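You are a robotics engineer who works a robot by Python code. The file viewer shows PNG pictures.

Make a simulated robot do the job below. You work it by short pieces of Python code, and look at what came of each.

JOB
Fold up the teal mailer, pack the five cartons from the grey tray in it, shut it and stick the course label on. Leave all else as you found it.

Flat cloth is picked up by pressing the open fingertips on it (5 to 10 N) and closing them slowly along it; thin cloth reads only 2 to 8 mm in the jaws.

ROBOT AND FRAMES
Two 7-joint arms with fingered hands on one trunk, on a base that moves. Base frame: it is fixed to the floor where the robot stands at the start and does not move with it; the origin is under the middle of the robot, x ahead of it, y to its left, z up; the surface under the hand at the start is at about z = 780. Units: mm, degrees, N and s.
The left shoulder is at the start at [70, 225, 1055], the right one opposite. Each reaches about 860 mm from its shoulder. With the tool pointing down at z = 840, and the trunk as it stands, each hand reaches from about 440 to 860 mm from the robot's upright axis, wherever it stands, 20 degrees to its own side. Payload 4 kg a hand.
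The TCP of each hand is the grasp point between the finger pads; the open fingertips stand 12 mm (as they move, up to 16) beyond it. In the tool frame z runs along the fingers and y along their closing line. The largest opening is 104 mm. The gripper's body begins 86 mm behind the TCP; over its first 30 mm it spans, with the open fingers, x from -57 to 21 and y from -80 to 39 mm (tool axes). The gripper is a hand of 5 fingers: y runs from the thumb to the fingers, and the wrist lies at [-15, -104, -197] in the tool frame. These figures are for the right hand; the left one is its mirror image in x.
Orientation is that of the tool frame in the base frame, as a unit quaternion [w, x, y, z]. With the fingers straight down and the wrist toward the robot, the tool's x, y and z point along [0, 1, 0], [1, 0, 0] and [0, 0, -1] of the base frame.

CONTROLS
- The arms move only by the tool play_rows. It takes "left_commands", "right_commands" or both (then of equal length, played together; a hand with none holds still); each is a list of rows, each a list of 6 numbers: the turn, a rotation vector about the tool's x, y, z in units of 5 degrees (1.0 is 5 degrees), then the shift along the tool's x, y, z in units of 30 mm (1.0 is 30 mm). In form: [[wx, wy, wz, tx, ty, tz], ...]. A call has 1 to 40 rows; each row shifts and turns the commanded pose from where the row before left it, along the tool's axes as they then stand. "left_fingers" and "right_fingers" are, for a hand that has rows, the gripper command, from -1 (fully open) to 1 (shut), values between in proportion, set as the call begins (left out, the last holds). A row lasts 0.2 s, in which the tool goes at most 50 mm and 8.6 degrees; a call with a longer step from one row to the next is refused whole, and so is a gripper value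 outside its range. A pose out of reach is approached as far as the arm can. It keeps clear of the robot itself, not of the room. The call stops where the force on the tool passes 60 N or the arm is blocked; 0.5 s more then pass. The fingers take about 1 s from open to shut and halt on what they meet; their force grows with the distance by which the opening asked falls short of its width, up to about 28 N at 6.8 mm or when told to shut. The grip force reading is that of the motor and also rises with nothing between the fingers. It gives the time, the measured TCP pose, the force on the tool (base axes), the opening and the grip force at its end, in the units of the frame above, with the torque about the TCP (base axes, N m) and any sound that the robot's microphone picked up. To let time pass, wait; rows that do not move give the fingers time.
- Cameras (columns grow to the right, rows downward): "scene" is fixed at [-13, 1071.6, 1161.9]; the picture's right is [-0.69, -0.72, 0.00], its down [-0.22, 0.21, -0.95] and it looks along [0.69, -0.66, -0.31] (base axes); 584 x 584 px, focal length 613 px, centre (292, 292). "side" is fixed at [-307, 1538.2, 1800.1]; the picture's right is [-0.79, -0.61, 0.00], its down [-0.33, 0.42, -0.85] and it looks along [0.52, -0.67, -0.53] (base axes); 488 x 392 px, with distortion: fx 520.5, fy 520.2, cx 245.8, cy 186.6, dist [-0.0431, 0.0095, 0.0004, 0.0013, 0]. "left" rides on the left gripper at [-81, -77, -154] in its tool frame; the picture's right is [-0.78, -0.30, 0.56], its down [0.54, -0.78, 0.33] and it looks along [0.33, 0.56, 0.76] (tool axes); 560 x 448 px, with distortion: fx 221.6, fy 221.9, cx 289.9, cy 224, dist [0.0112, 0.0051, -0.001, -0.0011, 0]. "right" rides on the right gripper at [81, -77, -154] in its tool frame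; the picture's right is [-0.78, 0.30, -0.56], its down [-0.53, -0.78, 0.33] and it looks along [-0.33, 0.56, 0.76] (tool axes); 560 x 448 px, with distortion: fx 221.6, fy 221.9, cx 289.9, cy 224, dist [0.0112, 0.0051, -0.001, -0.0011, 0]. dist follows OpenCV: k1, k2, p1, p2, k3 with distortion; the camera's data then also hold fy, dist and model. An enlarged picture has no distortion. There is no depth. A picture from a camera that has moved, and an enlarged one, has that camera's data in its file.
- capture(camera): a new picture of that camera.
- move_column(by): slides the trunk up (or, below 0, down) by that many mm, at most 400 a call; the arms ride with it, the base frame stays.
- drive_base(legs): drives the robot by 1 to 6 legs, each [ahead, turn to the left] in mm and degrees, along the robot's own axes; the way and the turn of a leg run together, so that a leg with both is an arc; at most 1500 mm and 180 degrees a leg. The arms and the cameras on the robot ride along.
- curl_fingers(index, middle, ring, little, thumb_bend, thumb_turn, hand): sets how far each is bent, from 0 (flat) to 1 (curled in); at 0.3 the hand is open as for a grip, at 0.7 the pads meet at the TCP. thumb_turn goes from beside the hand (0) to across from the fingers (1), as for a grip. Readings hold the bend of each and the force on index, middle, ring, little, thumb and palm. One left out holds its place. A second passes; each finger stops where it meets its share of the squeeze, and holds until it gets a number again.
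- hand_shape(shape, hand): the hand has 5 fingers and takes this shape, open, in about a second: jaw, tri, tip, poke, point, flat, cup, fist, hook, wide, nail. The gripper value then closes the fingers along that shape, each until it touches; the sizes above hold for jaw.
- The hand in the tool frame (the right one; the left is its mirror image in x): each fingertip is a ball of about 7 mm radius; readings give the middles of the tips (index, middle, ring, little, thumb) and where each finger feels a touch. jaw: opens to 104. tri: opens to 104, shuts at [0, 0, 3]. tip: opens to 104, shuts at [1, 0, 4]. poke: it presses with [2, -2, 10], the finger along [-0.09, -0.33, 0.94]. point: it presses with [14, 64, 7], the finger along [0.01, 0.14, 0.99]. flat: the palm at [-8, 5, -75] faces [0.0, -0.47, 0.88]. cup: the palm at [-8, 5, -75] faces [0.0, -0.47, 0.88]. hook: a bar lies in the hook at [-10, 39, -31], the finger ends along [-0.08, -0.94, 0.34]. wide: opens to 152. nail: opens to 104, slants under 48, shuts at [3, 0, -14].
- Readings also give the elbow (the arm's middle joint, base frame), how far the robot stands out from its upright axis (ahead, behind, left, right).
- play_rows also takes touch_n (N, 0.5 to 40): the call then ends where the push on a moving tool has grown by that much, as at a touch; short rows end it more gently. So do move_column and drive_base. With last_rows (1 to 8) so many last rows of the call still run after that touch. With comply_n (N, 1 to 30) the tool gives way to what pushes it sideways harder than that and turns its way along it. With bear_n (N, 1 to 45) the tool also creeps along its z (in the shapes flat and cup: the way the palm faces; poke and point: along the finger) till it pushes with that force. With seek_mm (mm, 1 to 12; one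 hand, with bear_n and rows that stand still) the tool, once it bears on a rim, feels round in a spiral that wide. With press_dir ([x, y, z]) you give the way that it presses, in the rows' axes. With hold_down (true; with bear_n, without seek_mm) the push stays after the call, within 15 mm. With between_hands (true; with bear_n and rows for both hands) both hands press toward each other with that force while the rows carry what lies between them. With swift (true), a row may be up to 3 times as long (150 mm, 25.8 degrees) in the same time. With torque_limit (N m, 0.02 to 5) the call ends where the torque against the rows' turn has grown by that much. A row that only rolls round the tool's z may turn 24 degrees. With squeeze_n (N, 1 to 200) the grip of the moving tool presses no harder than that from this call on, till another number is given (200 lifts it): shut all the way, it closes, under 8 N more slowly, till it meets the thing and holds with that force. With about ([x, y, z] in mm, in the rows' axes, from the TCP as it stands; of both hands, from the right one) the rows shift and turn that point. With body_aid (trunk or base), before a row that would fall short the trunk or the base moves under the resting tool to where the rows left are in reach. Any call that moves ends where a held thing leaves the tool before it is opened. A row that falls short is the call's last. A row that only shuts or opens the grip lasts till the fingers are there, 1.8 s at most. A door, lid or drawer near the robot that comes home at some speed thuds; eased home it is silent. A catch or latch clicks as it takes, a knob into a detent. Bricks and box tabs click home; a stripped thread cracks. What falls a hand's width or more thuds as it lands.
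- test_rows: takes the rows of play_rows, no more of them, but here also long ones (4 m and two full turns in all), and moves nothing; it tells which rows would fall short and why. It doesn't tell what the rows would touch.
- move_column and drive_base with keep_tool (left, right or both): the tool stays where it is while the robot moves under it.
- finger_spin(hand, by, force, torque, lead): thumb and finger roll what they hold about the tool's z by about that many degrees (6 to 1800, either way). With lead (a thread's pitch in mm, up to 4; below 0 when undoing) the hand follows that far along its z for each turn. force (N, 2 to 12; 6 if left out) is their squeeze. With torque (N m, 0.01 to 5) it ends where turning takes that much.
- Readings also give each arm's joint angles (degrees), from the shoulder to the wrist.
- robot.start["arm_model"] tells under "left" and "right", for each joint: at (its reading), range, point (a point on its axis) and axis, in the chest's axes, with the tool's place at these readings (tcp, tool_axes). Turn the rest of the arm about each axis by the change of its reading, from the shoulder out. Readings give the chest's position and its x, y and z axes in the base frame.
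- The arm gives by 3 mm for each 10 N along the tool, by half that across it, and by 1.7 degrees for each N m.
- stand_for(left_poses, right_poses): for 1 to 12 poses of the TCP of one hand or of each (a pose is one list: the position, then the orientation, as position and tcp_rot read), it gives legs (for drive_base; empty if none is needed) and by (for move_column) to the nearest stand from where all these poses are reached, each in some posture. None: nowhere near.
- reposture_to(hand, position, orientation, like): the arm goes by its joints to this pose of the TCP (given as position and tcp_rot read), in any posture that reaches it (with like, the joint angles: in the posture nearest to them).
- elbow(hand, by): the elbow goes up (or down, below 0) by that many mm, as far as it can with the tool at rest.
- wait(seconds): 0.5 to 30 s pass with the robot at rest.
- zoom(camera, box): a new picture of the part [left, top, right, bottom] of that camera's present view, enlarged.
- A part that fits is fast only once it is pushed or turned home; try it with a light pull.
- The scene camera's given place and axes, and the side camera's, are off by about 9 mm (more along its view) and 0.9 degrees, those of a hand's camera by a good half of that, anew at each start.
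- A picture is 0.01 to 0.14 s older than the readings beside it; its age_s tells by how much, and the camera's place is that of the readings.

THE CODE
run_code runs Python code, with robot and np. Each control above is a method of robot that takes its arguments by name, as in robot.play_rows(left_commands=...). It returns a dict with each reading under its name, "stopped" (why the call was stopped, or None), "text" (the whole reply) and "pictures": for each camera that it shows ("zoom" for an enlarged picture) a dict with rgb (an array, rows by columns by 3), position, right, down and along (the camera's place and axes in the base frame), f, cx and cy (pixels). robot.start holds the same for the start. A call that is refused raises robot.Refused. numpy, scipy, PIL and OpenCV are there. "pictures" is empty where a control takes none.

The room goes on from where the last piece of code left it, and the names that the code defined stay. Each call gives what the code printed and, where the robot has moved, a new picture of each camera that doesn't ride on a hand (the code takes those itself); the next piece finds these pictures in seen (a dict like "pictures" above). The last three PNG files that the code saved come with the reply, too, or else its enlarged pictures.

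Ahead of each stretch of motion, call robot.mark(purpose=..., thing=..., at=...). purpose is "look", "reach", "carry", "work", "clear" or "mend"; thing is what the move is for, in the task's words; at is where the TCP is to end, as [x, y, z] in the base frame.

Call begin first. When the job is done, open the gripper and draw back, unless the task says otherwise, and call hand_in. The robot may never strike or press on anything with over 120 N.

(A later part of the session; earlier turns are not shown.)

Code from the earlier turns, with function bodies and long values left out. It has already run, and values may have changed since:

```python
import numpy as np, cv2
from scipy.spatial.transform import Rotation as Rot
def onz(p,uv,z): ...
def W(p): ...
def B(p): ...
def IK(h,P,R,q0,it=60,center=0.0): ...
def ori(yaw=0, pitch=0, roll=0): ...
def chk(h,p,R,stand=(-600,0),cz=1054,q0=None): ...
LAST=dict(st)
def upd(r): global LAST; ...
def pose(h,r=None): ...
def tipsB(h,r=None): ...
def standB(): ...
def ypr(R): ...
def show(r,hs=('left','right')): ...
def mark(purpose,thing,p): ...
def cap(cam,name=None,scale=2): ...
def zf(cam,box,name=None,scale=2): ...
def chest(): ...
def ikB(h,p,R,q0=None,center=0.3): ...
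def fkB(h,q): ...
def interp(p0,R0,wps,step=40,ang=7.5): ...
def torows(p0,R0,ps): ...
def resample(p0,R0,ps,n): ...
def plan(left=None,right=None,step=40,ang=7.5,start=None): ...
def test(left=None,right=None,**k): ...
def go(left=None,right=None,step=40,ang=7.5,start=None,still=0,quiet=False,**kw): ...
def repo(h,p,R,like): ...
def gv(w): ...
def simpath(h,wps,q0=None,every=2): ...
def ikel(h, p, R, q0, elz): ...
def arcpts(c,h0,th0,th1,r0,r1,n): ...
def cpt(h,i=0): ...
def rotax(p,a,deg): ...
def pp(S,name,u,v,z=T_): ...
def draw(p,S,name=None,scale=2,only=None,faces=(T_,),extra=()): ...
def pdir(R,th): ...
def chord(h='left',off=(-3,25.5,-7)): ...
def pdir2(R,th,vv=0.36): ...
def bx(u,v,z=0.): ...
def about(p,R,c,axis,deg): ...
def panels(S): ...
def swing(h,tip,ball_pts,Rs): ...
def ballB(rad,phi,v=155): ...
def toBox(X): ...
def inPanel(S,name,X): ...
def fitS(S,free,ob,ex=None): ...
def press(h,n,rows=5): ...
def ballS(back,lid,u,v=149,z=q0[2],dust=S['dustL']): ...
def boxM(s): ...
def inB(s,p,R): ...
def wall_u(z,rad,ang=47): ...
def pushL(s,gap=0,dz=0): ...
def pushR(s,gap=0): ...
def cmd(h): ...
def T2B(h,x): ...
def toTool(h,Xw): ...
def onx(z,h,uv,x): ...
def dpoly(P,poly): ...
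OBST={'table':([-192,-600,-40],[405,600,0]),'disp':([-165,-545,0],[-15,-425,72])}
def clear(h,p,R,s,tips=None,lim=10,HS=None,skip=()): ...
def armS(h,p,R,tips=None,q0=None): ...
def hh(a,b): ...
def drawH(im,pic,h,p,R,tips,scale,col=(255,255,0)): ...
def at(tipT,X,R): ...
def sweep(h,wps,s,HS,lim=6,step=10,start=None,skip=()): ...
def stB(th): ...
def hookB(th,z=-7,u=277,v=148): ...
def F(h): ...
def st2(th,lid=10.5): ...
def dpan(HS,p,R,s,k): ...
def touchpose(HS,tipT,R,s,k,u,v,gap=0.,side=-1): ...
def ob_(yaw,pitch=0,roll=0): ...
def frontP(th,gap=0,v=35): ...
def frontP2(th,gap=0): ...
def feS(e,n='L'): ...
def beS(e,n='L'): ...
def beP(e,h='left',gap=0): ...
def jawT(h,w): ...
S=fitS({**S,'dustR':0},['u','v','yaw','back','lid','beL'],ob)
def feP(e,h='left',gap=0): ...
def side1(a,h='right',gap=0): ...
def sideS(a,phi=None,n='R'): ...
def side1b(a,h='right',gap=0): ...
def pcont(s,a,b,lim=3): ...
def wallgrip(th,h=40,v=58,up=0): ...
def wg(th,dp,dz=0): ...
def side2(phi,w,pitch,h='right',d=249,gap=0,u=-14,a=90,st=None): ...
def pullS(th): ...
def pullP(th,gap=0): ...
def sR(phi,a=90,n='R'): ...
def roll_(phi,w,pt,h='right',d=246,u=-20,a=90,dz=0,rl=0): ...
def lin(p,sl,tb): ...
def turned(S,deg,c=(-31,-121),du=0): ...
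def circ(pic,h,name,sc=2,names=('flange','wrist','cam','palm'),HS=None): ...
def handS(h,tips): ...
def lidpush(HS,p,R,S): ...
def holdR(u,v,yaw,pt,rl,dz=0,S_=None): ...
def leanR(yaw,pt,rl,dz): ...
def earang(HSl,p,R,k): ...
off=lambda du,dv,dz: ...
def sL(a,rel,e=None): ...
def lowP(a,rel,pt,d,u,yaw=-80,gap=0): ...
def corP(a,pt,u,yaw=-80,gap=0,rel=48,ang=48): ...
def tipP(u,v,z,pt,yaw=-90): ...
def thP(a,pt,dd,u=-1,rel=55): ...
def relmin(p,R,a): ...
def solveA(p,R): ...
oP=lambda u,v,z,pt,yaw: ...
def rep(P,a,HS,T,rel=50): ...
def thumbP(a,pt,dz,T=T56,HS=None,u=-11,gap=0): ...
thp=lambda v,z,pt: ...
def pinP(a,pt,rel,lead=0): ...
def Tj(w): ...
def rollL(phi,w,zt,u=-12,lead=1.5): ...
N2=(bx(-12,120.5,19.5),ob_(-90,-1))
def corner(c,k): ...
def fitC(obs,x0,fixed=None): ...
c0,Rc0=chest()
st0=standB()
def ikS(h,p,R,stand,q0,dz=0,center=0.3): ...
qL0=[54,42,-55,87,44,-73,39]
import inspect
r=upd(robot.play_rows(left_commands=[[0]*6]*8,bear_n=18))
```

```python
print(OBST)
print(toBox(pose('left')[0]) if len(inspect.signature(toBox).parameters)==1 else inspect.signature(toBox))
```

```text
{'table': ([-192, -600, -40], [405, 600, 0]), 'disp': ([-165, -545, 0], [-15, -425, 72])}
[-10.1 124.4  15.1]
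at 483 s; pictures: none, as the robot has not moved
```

```python
pl,Rl=pose('left'); print('left box',toBox(pl),ypr(Rl)); pr,Rr=pose('right'); print('right box',toBox(pr),ypr(Rr))
# reach for left
for uc,vc in [(-40,20),(-20,20),(0,20),(-20,40)]:
    s={**S,'u':uc,'v':vc,'yaw':0}
    for z,dv in ((17,124.4),(92,146)):
        p=np.array([uc-10,vc+dv,z]); q,e,a,pts=ikB('left',p,ori(-90,-1))
        print(uc,vc,z,np.round(q),round(e,1),round(a,1),pts[3].round())
```

```text
left box [-10.1 124.4  15.1] [-82.6  -1.5   0.9]
right box [-19.9 -26.2  22.2] [96.9 -8.4 12.3]
-40 20 17 [ 73.   9. -56.  21.  92. -81. -87.] 0.1 0.0 [-343.  271.  254.]
-40 20 92 [ 78.  16. -59.  31.  96. -87. -79.] 0.0 0.0 [-343.  306.  281.]
-20 20 17 [ 78.   3. -54.   5.  90. -82. -95.] 15.8 0.3 [-335.  233.  279.]
-20 20 92 [ 87.   1. -51.   5.  87. -88. -97.] 50.8 9.7 [-330.  224.  334.]
0 20 17 [ 78.   2. -57.   5.  92. -81. -95.] 33.5 0.7 [-335.  232.  279.]
0 20 92 [ 84.   4. -57.   5.  93. -88. -92.] 24.8 0.6 [-330.  243.  317.]
-20 40 17 [ 78.   4. -54.   5.  90. -83. -96.] 16.3 0.3 [-335.  243.  279.]
-20 40 92 [ 79.  12. -51.  20.  88. -89. -86.] 8.8 0.9 [-338.  289.  292.]
at 483 s; pictures: none, as the robot has not moved
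```

```python
pA=zf('scene',[430,225,540,335],'a.png',2)
pB=zf('side',[130,60,330,220],'b.png',2)
pC=zf('right',[100,0,330,180],None,2)
pD=zf('left',[130,0,270,100],'c.png',2)
print(pA['rgb'].shape,pB['rgb'].shape)
```

```text
(584, 584, 3) (392, 488, 3)
at 483 s; pictures: a.png, b.png, c.png
```

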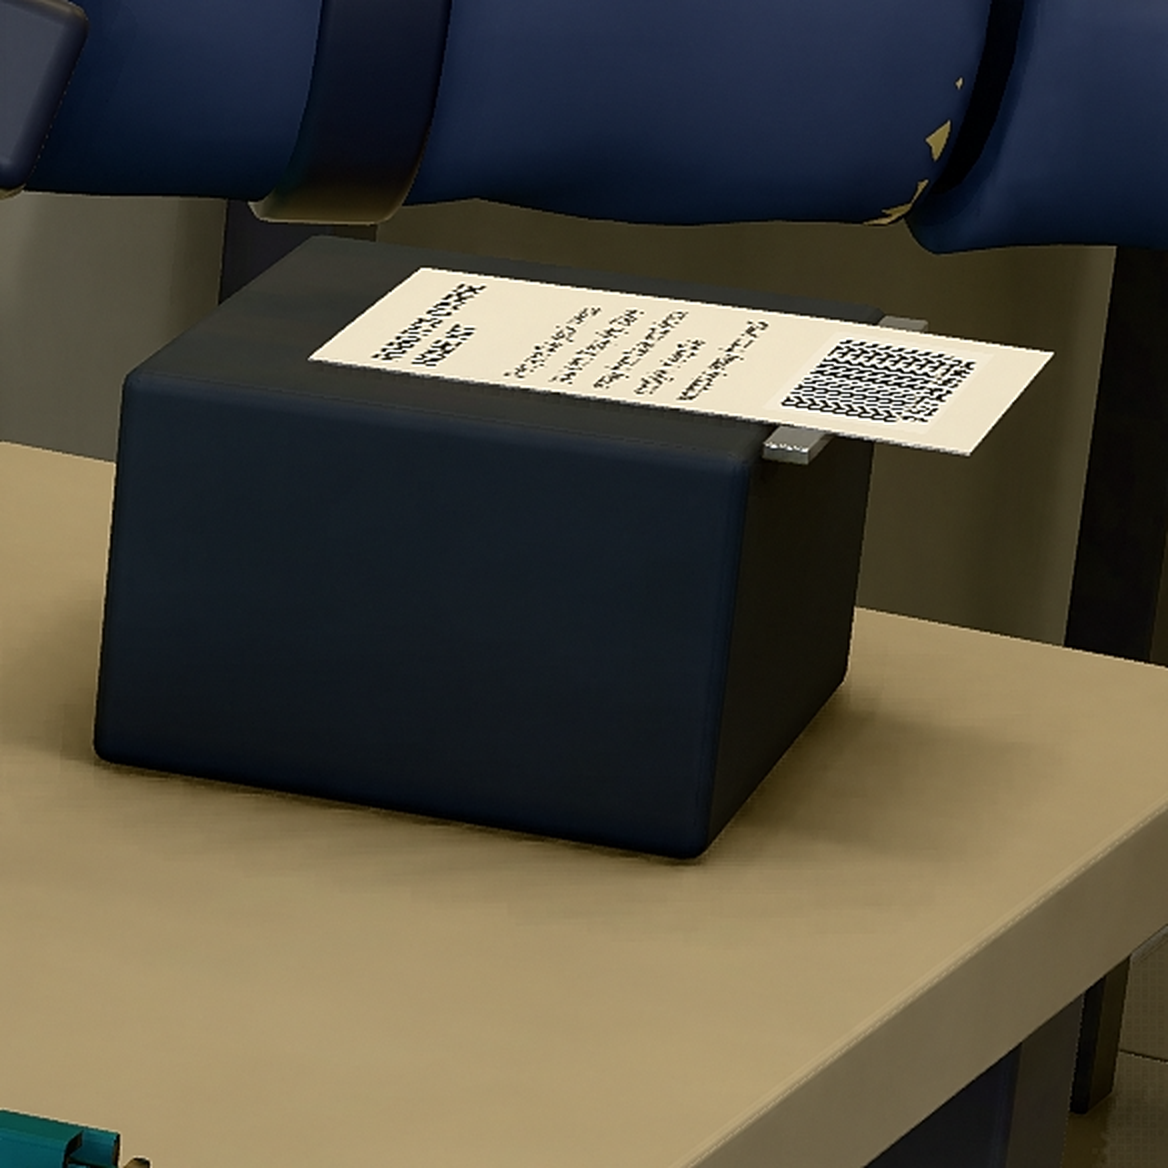

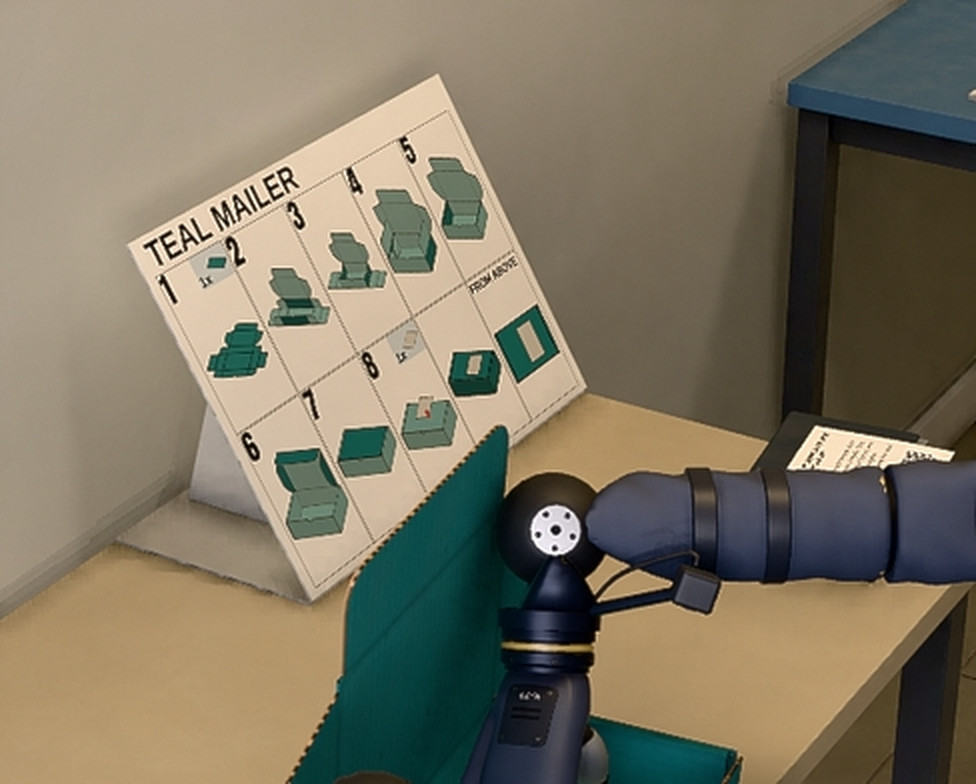

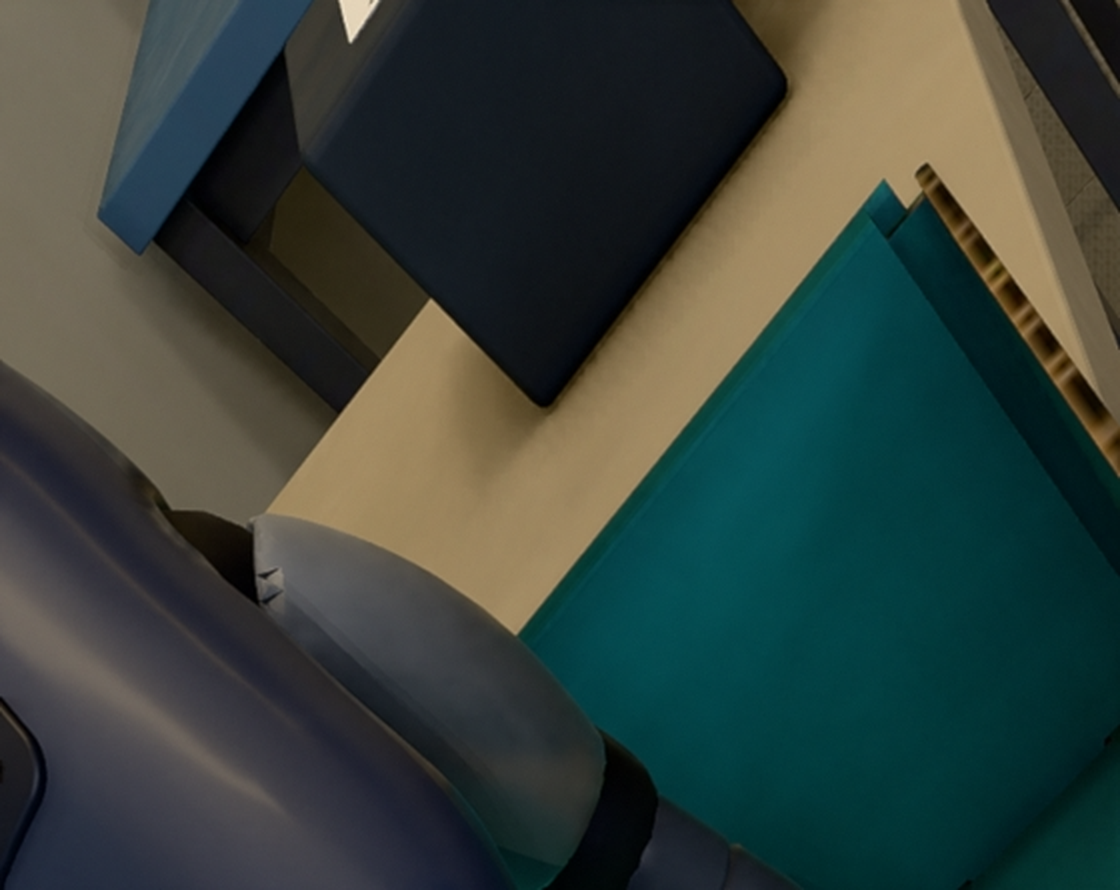

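```python
ZT=W([0,0,0])[2]; print(ZT)
def onB(p,uv,z,sc=2): return B(onz(p,np.array(uv)/sc,ZT+z))
try:
    for n,uv in dict(fl=(98,760),nl=(700,860),nr=(848,682)).items(): print('scene base',n,onB(pA,uv,0))
    for n,uv in dict(fl=(545,407),nl=(788,92)).items(): print('left base',n,onB(pD,uv,0))
    for z in (70,75,80,85):
        print(z,[onB(pA,uv,z).round(0) for uv in [(308,359),(420,268),(1054,352),(971,455)]],'top',onB(pA,(128,378),z).round(),onB(pA,(745,460),z).round())
    print('card',onB(pB,(312,602),0),onB(pB,(590,392),0),onB(pB,(115,542),0))
except Exception as e: print(e)
```

```text
779.5
scene base fl [ -31.7 -431.2    0. ]
scene base nl [-137.5 -449.3    0. ]
scene base nr [-120.3 -565.5    0. ]
left base fl [ -31.2 -440.7    0. ]
left base nl [-137.5 -454.2    0. ]
70 [array([ -47., -473.,   70.]), array([ -35., -549.,   70.]), array([-150., -566.,   70.]), array([-163., -488.,   70.])] top [ -27. -439.   70.] [-134. -459.   70.]
75 [array([ -54., -455.,   75.]), array([ -42., -530.,   75.]), array([-156., -547.,   75.]), array([-168., -470.,   75.])] top [ -35. -422.   75.] [-140. -442.   75.]
80 [array([ -62., -438.,   80.]), array([ -50., -512.,   80.]), array([-162., -528.,   80.]), array([-174., -453.,   80.])] top [ -43. -405.   80.] [-146. -425.   80.]
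85 [array([ -69., -420.,   85.]), array([ -58., -493.,   85.]), array([-168., -509.,   85.]), array([-180., -435.,   85.])] top [ -51. -388.   85.] [-152. -408.   85.]
card [ 220.2 -198.8    0. ] [ 213.8 -615.5    0. ] [ 406.9 -192.3    0. ]
at 483 s; pictures: none, as the robot has not moved
```

```python
cl,cr=cmd('left'),cmd('right'); print(cl[0],ypr(cl[1]),cr[0],ypr(cr[1]))
pr,Rr=pose('right')
WR=[(pr+[0,0,6],Rr,20),(bx(-30,-35,98),ob_(88,-6,3),25),(bx(-90,-105,130),ob_(74,0,0),35),(np.array([-270,-250,150.]),ori(60,8),40)]
HSr=handS('right',LAST['right_fingertips'])
sweep('right',WR,{**S,'lid':11.8},HSr,lim=12)
sweep('right',WR[2:],{**S,'lid':27},HSr,lim=15,start=WR[1][:2])
nR=[len(interp(*(cr if i==0 else WR[i-1][:2]),[w])) for i,w in enumerate(WR)]; print(nR)
L0=(cl[0]+[0,0,6.5],cl[1])
dy=-89-ypr(Rl)[0]
L1=(np.array([-151.,143.,L0[0][2]]),Rot.from_euler('z',dy,degrees=True).as_matrix()@cl[1])
k=nR[0]+nR[1]+1
WL=[L0]*k+[(L1[0],L1[1],np.linalg.norm(L1[0]-L0[0])/(sum(nR)-k)+.01)]
test(WL,WR,start={'left':cl,'right':cr})
```

```text
[-155.1  160.4    6.3] [-82.   -4.5  -0.4] [-145.    11.6    5.8] [97.6 -9.4 13.1]
right sweep {'wrist>tuck': (1.3, '1/38'), 'wrist>lid': (1.5, '1/38'), 'wrist>dustR': (4.4, '1/38'), 'rT>base': (8.5, '1/38'), 'mT>base': (9.1, '1/38'), 'rT>table': (11.3, '1/38'), 'mT>table': (11.9, '1/38')}
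right sweep {'flange>tuck': (-2.2, '1/29'), 'wrist>tuck': (11.8, '1/29')}
[2, 3, 3, 5]
rows 13 every row is in reach
left fingertips at the last pose, as now bent (base frame): [[423.0, 633.0, 790.0], [440.0, 634.0, 791.0], [456.0, 635.0, 794.0], [472.0, 638.0, 805.0], [427.0, 651.0, 792.0]]
right fingertips at the last pose, as now bent (base frame): [[365.0, 262.0, 932.0], [381.0, 256.0, 932.0], [396.0, 249.0, 936.0], [409.0, 243.0, 948.0], [351.0, 214.0, 927.0]]
at 483 s; pictures: scene, side
```

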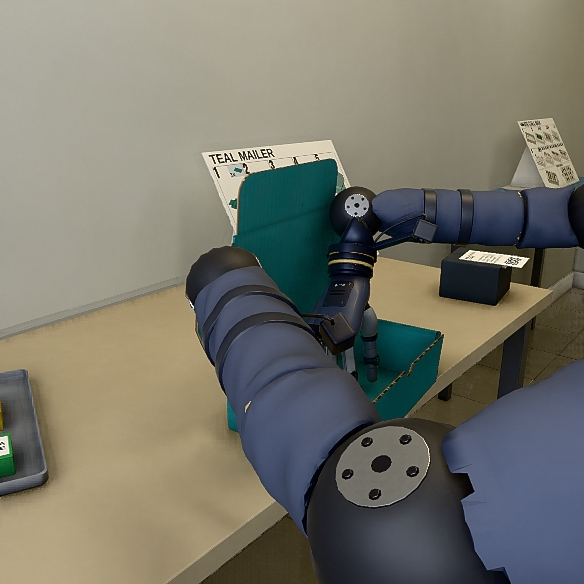

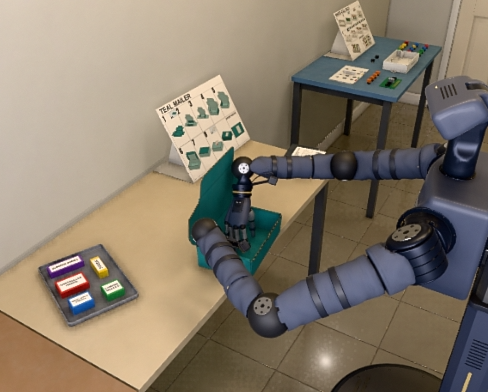

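```python
mark('clear','teal mailer (right hand out, box squared by the left)',WR[-1][0])
r=go(WL,WR,start={'left':cl,'right':cr})
pr_=cap('right','c.png'); pl_=cap('left','b.png'); ps_=zf('side',[150,150,310,320],'a.png')
```

```text
t 486.5 stopped: None | stand [-722.4    4.5    0.7] cz 1115.8
  left p [-147.5  144.2   15.4] ypr [-88.6  -1.8   0.6] F [2.5 0.7 6.8] w 8.4 ff [18.8, 4.1, 1.1, 0.1, 24.7, 0.0] q [ 59.  33. -59.  74.  91. -75. -58.] el [-405.  396.  202.]
  right p [-268.6 -248.7  152.8] ypr [59.5  7.   0.5] F [ 0.4 -0.2  0.1] w 33.6 ff [0.0, 0.0, 0.1, 0.0, 0.0, 0.0] q [ 43.  76. -37. 118. 102. -61. -26.] el [-576. -535.  281.]
  > left_touch: [[-8.4, 5.4, 2.9], [8.6, 2.8, 1.7], [26.8, 0.7, -0.8], -, [-1.8, -4.9, 1.7]]
  > left joints allow a turn about the tool's z of: [110.0, -220.0]
  > right joints allow a turn about the tool's z of: [160.0, -170.0]
at 487 s; pictures: scene, side, c.png, b.png, a.png
```

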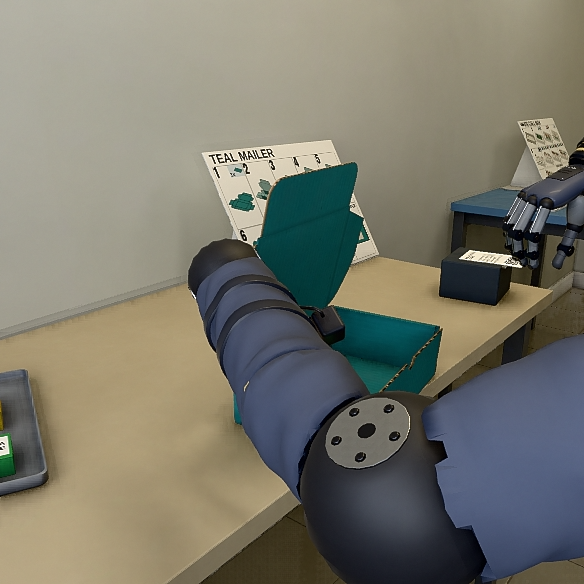

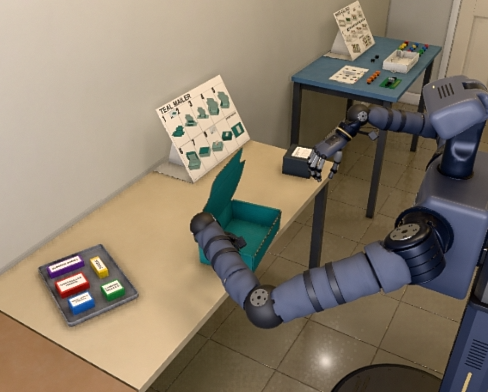

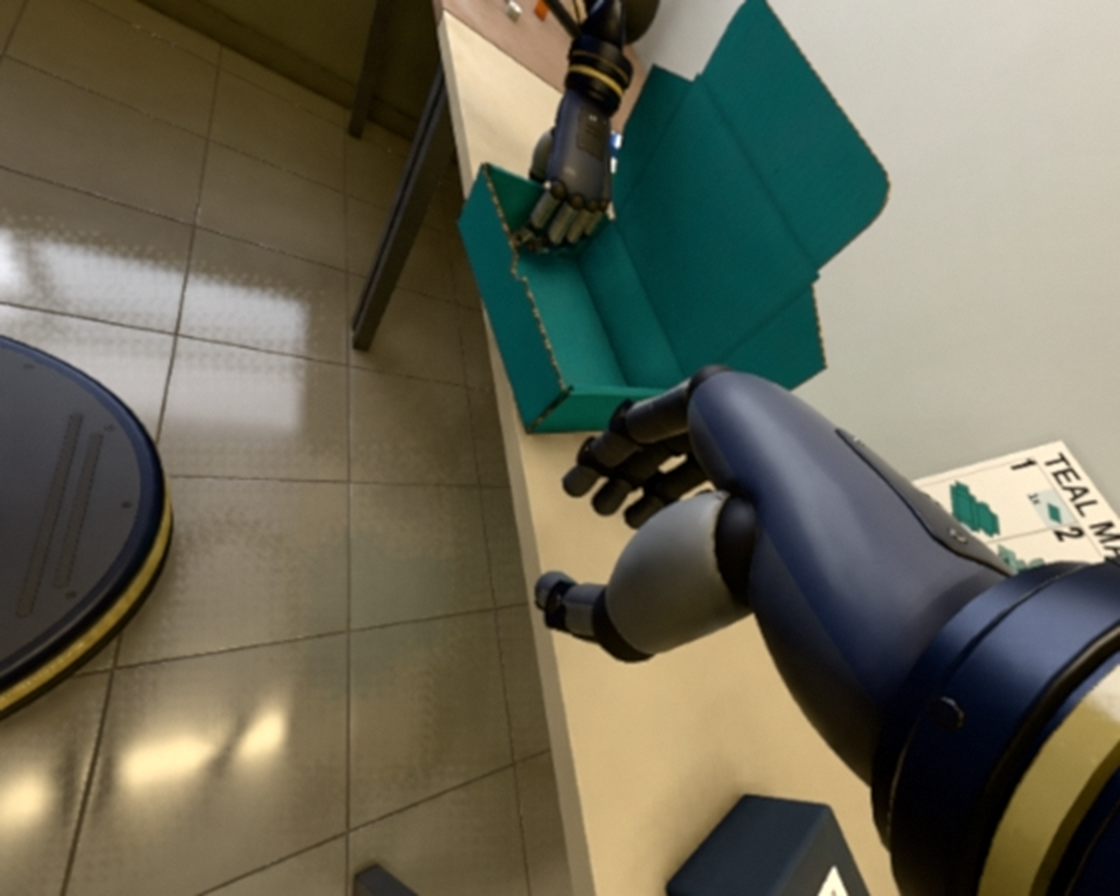

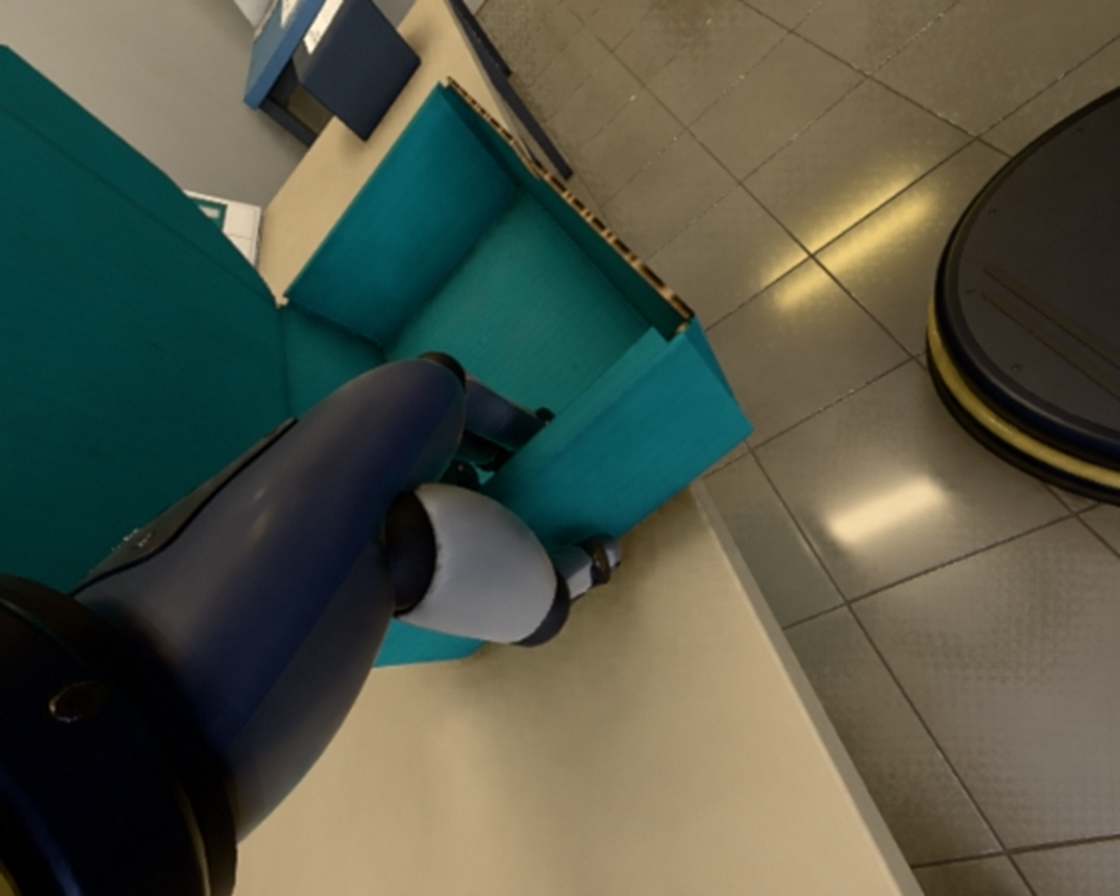

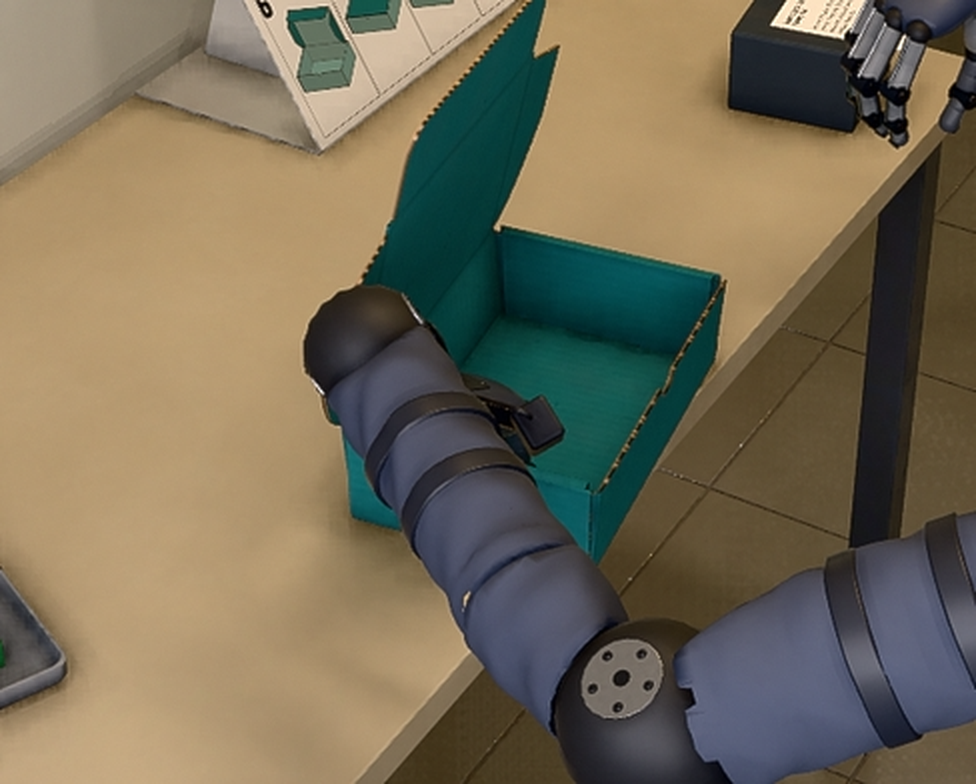

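```python
mark('carry','teal mailer',pose('left')[0]+[250,3,0])
r=upd(robot.drive_base(legs=[[250,0]])); show(r)
pr_=cap('right','c.png'); pl_=cap('left','b.png'); ps_=zf('side',[90,130,250,290],'a.png')
```

```text
t 488.6 stopped: None | stand [-475.3   11.     0.6] cz 1117.2
  left p [100.  146.3  15.8] ypr [-89.   -1.8   0.5] F [-1.1  0.2  7.1] w 8.8 ff [16.3, 5.6, 3.1, 0.5, 25.8, 0.1] q [ 59.  33. -59.  75.  91. -75. -59.] el [-155.  399.  197.]
  right p [ -18.5 -247.   153.3] ypr [59.6  7.4  0.6] F [0.  0.3 0.5] w 33.6 ff [0.0, 0.1, 0.0, 0.0, 0.0, 0.1] q [ 43.  76. -37. 118. 103. -60. -26.] el [-327. -532.  280.]
  > left_touch: [[-8.8, 5.7, 2.9], [10.4, 4.2, 1.3], [27.0, 3.7, -0.1], [42.5, 1.6, -13.1], [-1.3, -4.6, 0.7]]
at 489 s; pictures: scene, side, c.png, b.png, a.png
```

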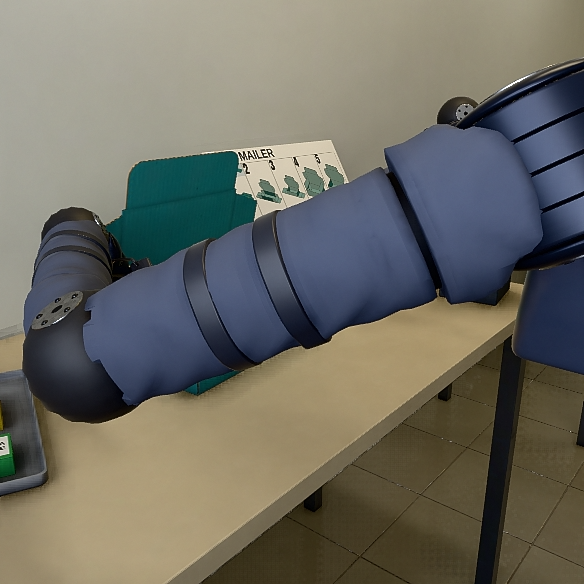

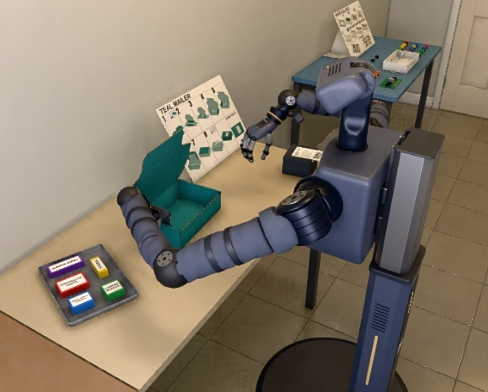

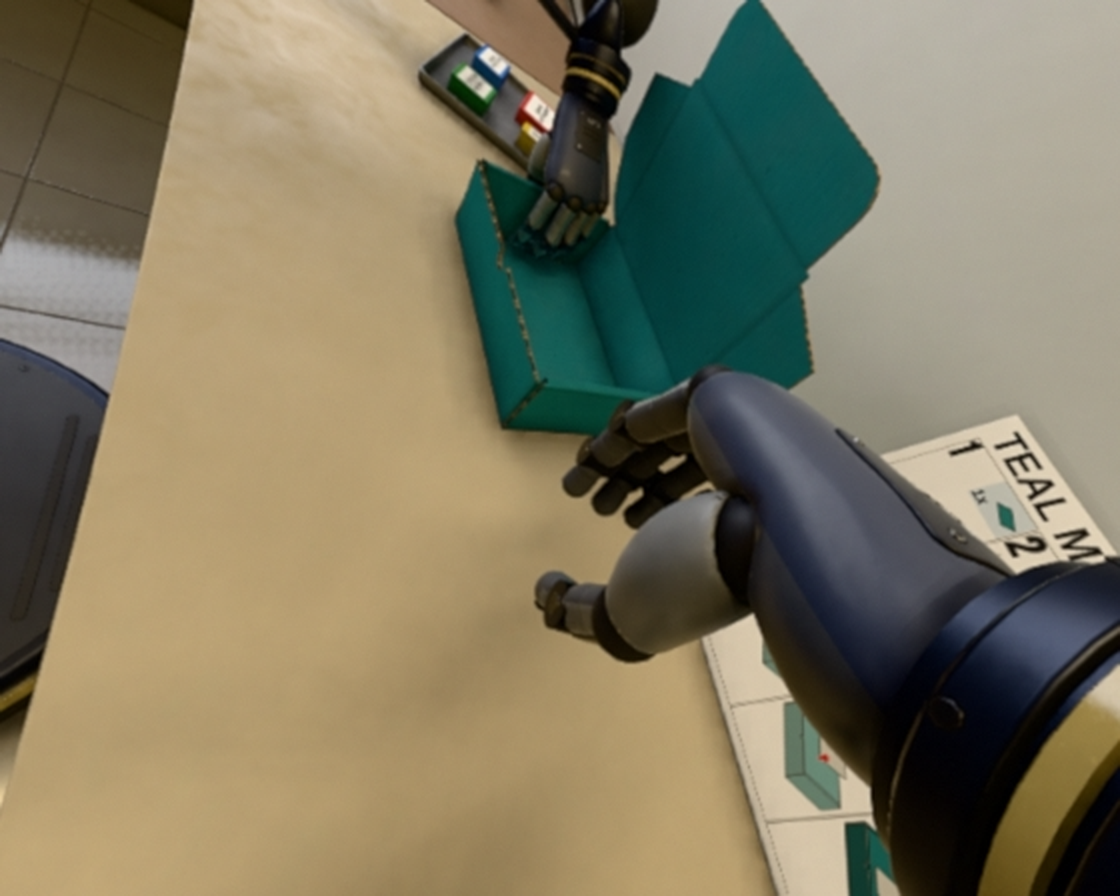

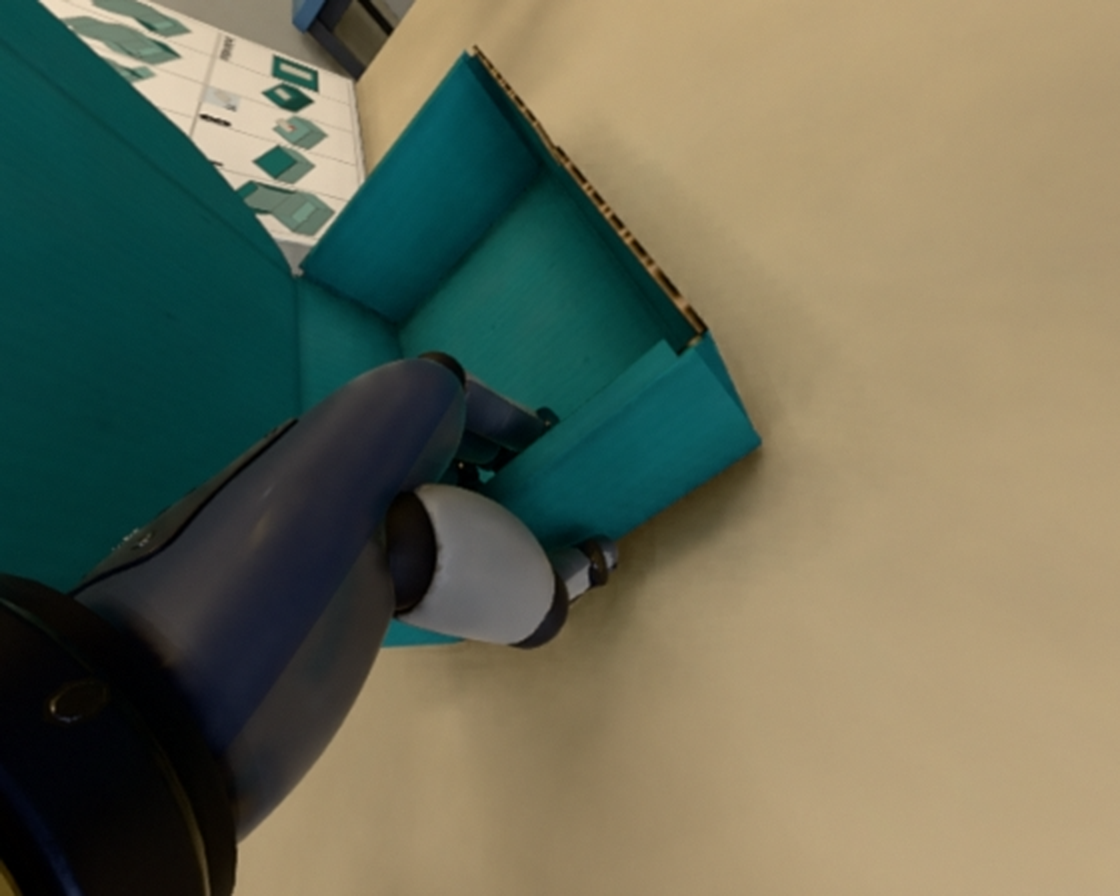

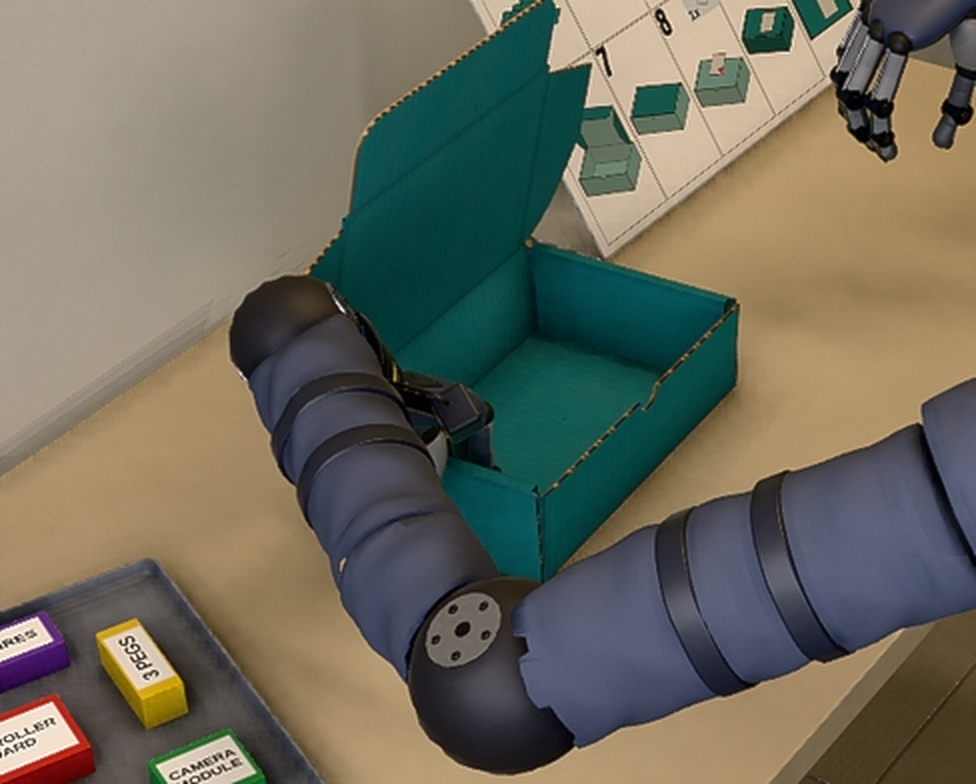

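```python
for k,(M,poly) in panels(S).items(): print(k,[tuple(np.round(x,1)) for x in poly][:14])
S1={**S,'u':109,'v':22,'yaw':1,'lid':26}
draw(pr_,S1,'c.png'); draw(pl_,S1,'b.png'); draw(ps_,S1,'a.png')
```

```text
base [(np.float64(-81.5), np.float64(-125.5)), (np.float64(-81.5), np.float64(125.5)), (np.float64(81.5), np.float64(125.5)), (np.float64(81.5), np.float64(-125.5))]
front [(np.float64(-81.5), np.float64(-123.0)), (np.float64(-152.5), np.float64(-123.0)), (np.float64(-152.5), np.float64(-11.0)), (np.int64(-145), np.int64(-8)), (np.int64(-142), np.int64(0)), (np.int64(-145), np.int64(8)), (np.float64(-152.5), np.float64(11.0)), (np.float64(-152.5), np.float64(123.0)), (np.float64(-81.5), np.float64(123.0))]
back [(np.float64(81.3), np.float64(-123.0)), (np.float64(152.2), np.float64(-123.0)), (np.float64(152.2), np.float64(123.0)), (np.float64(81.3), np.float64(123.0))]
lid [(np.float64(152.2), np.float64(-114.5)), (np.float64(311.5), np.float64(-114.5)), (np.float64(311.5), np.float64(114.5)), (np.float64(152.2), np.float64(114.5))]
tuck [(np.float64(311.5), np.float64(-109.5)), (np.float64(355.0), np.float64(-109.5)), (np.float64(366.0), np.float64(-106.5)), (np.float64(373.5), np.float64(-99.0)), (np.float64(376.5), np.float64(-88.0)), (np.float64(376.5), np.float64(88.0)), (np.float64(373.5), np.float64(99.0)), (np.float64(366.0), np.float64(106.5)), (np.float64(355.0), np.float64(109.5)), (np.float64(311.5), np.float64(109.5))]
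feL [(np.int64(-85), np.int64(123)), (np.float64(-85.0), np.float64(196.5)), (np.float64(-88.5), np.float64(200.0)), (np.float64(-134.5), np.float64(200.0)), (np.float64(-146.5), np.float64(174.0)), (np.float64(-150.5), np.float64(123.0))]
beL [(np.float64(84.7), np.float64(123.0)), (np.float64(84.7), np.float64(196.5)), (np.float64(88.2), np.float64(200.0)), (np.float64(134.2), np.float64(200.0)), (np.float64(146.2), np.float64(174.0)), (np.float64(150.2), np.float64(123.0))]
dustL [(np.float64(155.0), np.float64(114.5)), (np.int64(157), np.int64(126)), (np.int64(163), np.int64(137)), (np.int64(173), np.int64(148)), (np.int64(186), np.int64(157)), (np.int64(203), np.int64(167)), (np.float64(222.0), np.float64(176.5)), (np.float64(283.0), np.float64(176.5)), (np.float64(305.0), np.float64(114.5))]
outL [(np.float64(-82.7), np.float64(125.5)), (np.float64(-82.7), np.float64(197.0)), (np.float64(82.7), np.float64(197.0)), (np.float64(82.7), np.float64(125.5))]
stL [(np.float64(-78.7), np.float64(197.0)), (np.float64(-78.7), np.float64(203.0)), (np.float64(78.7), np.float64(203.0)), (np.float64(78.7), np.float64(197.0))]
inL [(np.float64(-78.7), np.float64(203.0)), (np.float64(-75.5), np.float64(273.0)), (np.int64(-59), np.int64(273)), (np.float64(-57.0), np.float64(276.5)), (np.float64(-30.0), np.float64(276.5)), (np.int64(-28), np.int64(273)), (np.int64(28), np.int64(273)), (np.float64(30.0), np.float64(276.5)), (np.float64(57.0), np.float64(276.5)), (np.int64(59), np.int64(273)), (np.float64(75.5), np.float64(273.0)), (np.float64(78.7), np.float64(203.0))]
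feR [(np.int64(-85), np.int64(-123)), (np.float64(-85.0), np.float64(-196.5)), (np.float64(-88.5), np.float64(-200.0)), (np.float64(-134.5), np.float64(-200.0)), (np.float64(-146.5), np.float64(-174.0)), (np.float64(-150.5), np.float64(-123.0))]
beR [(np.float64(84.7), np.float64(-123.0)), (np.float64(84.7), np.float64(-196.5)), (np.float64(88.2), np.float64(-200.0)), (np.float64(134.2), np.float64(-200.0)), (np.float64(146.2), np.float64(-174.0)), (np.float64(150.2), np.float64(-123.0))]
dustR [(np.float64(155.0), np.float64(-114.5)), (np.int64(157), np.int64(-126)), (np.int64(163), np.int64(-137)), (np.int64(173), np.int64(-148)), (np.int64(186), np.int64(-157)), (np.int64(203), np.int64(-167)), (np.float64(222.0), np.float64(-176.5)), (np.float64(283.0), np.float64(-176.5)), (np.float64(305.0), np.float64(-114.5))]
outR [(np.float64(-82.7), np.float64(-125.5)), (np.float64(-82.7), np.float64(-197.0)), (np.float64(82.7), np.float64(-197.0)), (np.float64(82.7), np.float64(-125.5))]
stR [(np.float64(-78.7), np.float64(-197.0)), (np.float64(-78.7), np.float64(-203.0)), (np.float64(78.7), np.float64(-203.0)), (np.float64(78.7), np.float64(-197.0))]
inR [(np.float64(-78.7), np.float64(-203.0)), (np.float64(-75.5), np.float64(-273.0)), (np.int64(-59), np.int64(-273)), (np.float64(-57.0), np.float64(-276.5)), (np.float64(-30.0), np.float64(-276.5)), (np.int64(-28), np.int64(-273)), (np.int64(28), np.int64(-273)), (np.float64(30.0), np.float64(-276.5)), (np.float64(57.0), np.float64(-276.5)), (np.int64(59), np.int64(-273)), (np.float64(75.5), np.float64(-273.0)), (np.float64(78.7), np.float64(-203.0))]
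at 489 s; pictures: c.png, b.png, a.png
```

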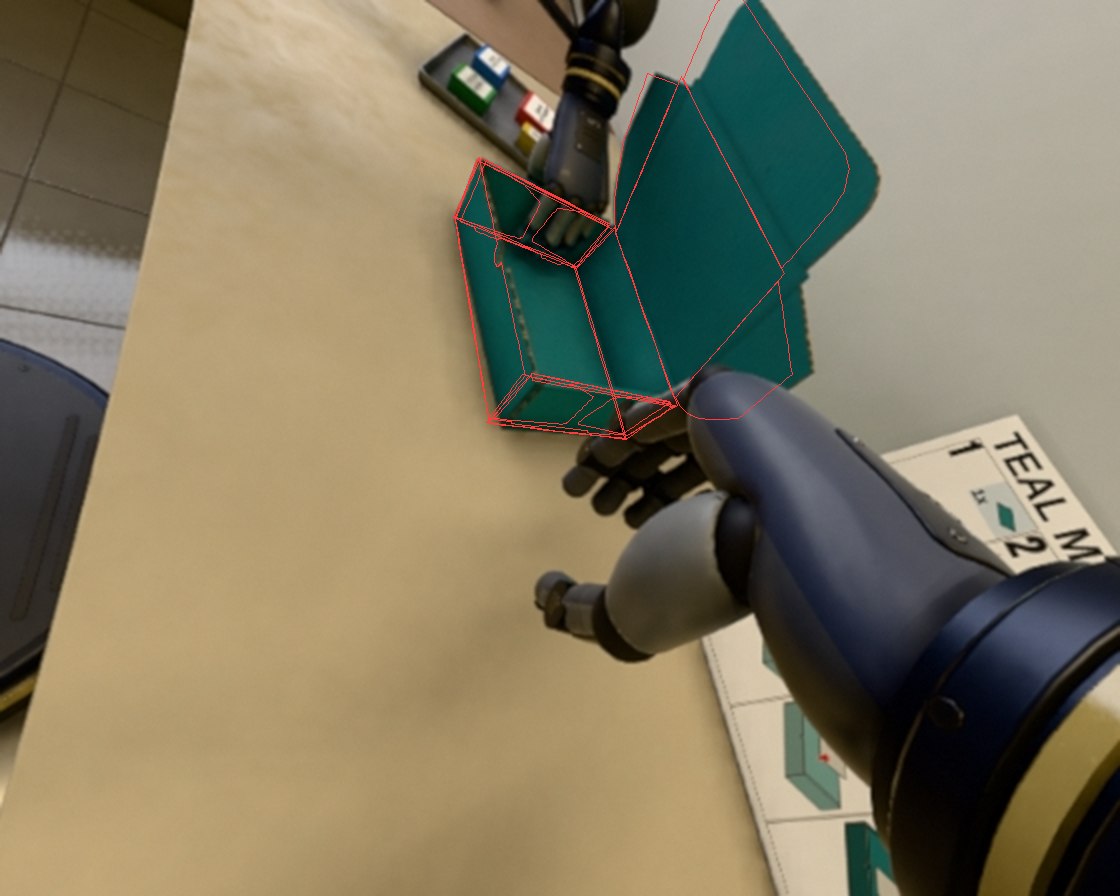

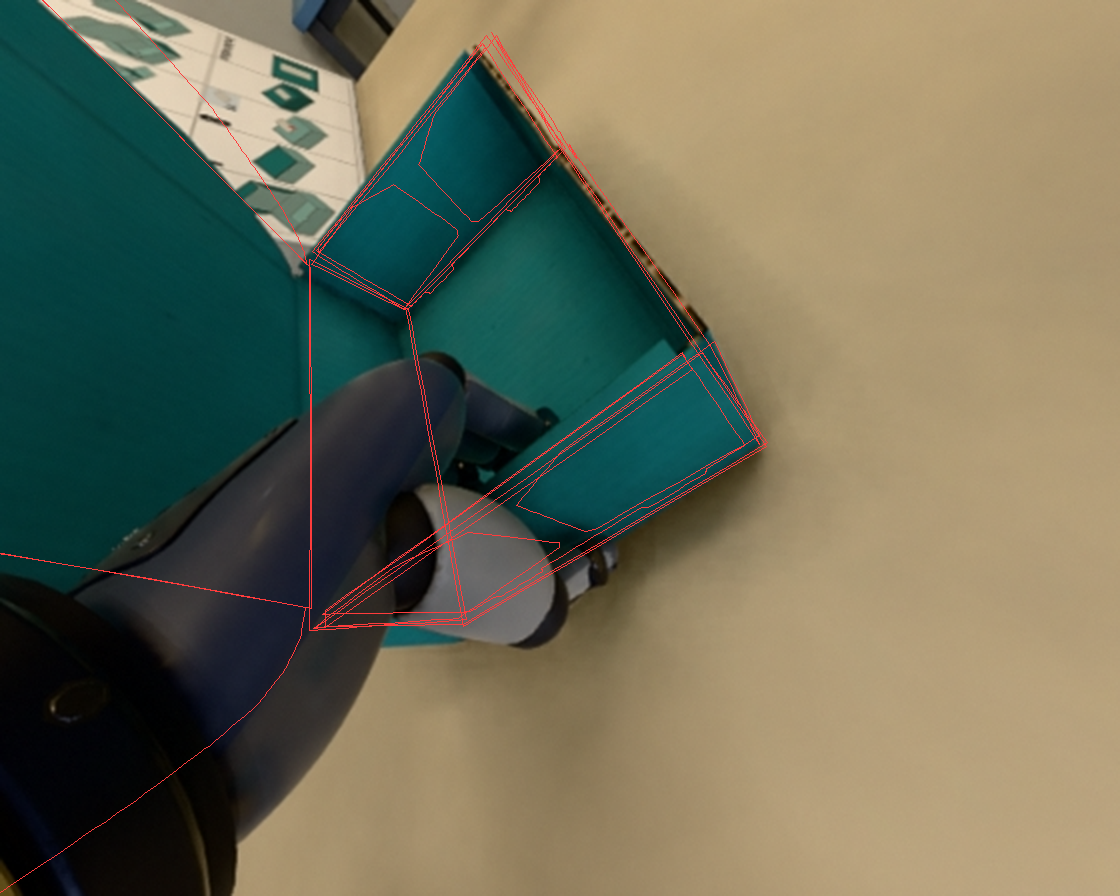

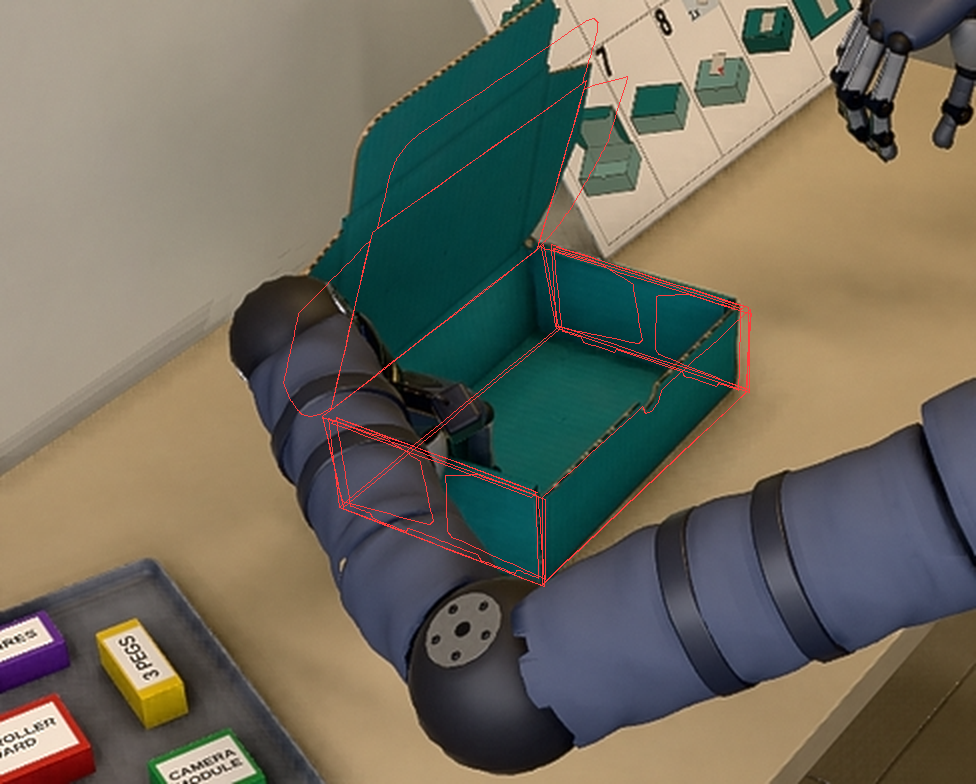

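```python
ob=[(pr_,2,(502,428),'base',-82.7,-127,0),(pr_,2,(456,217),'base',-82.7,127,0),(pr_,2,(546,382),'front',-152.5,-123),(pr_,2,(483,160),'front',-152.5,123),
(pr_,2,(808,275),'lid',311.5,-114.5),(pr_,2,(694,80),'lid',311.5,114.5),(pr_,2,(813,372),'dustR',283,-176.5),(pr_,2,(657,74),'dustL',283,176.5),
(pl_,2,(474,47),'front',-152.5,-123),(pl_,2,(761,441),'base',-82.7,127,0),(pl_,2,(296,276),'back',152.2,-123),
(ps_,2,(737,385),'base',-82.7,-127,0),(ps_,2,(538,492),'front',-152.5,123),(ps_,2,(591,64),'dustR',283,-176.5),(ps_,2,(345,219),'lid',311.5,114.5)]
S=fitS(S1,['u','v','yaw','lid','back','front'],ob)
print(toBox(pose('left')[0]), S['back']+S['lid'])
draw(pl_,S,'b.png',faces=(0,)); zf('right',[220,60,340,160],'c.png')
```

```text
{'u': 117.08, 'v': 23.75, 'yaw': 3.59, 'lid': 19.34, 'back': 84.01, 'front': 86.65} res [1.9 2.8 2.8 0.7 1.2 1.8 0.4 0.4 3.8 3.  1.5 0.3 1.5 0.8 1.7] []
[ -9.4 123.4  15.8] 103.35000000000001
at 489 s; pictures: b.png, c.png
```

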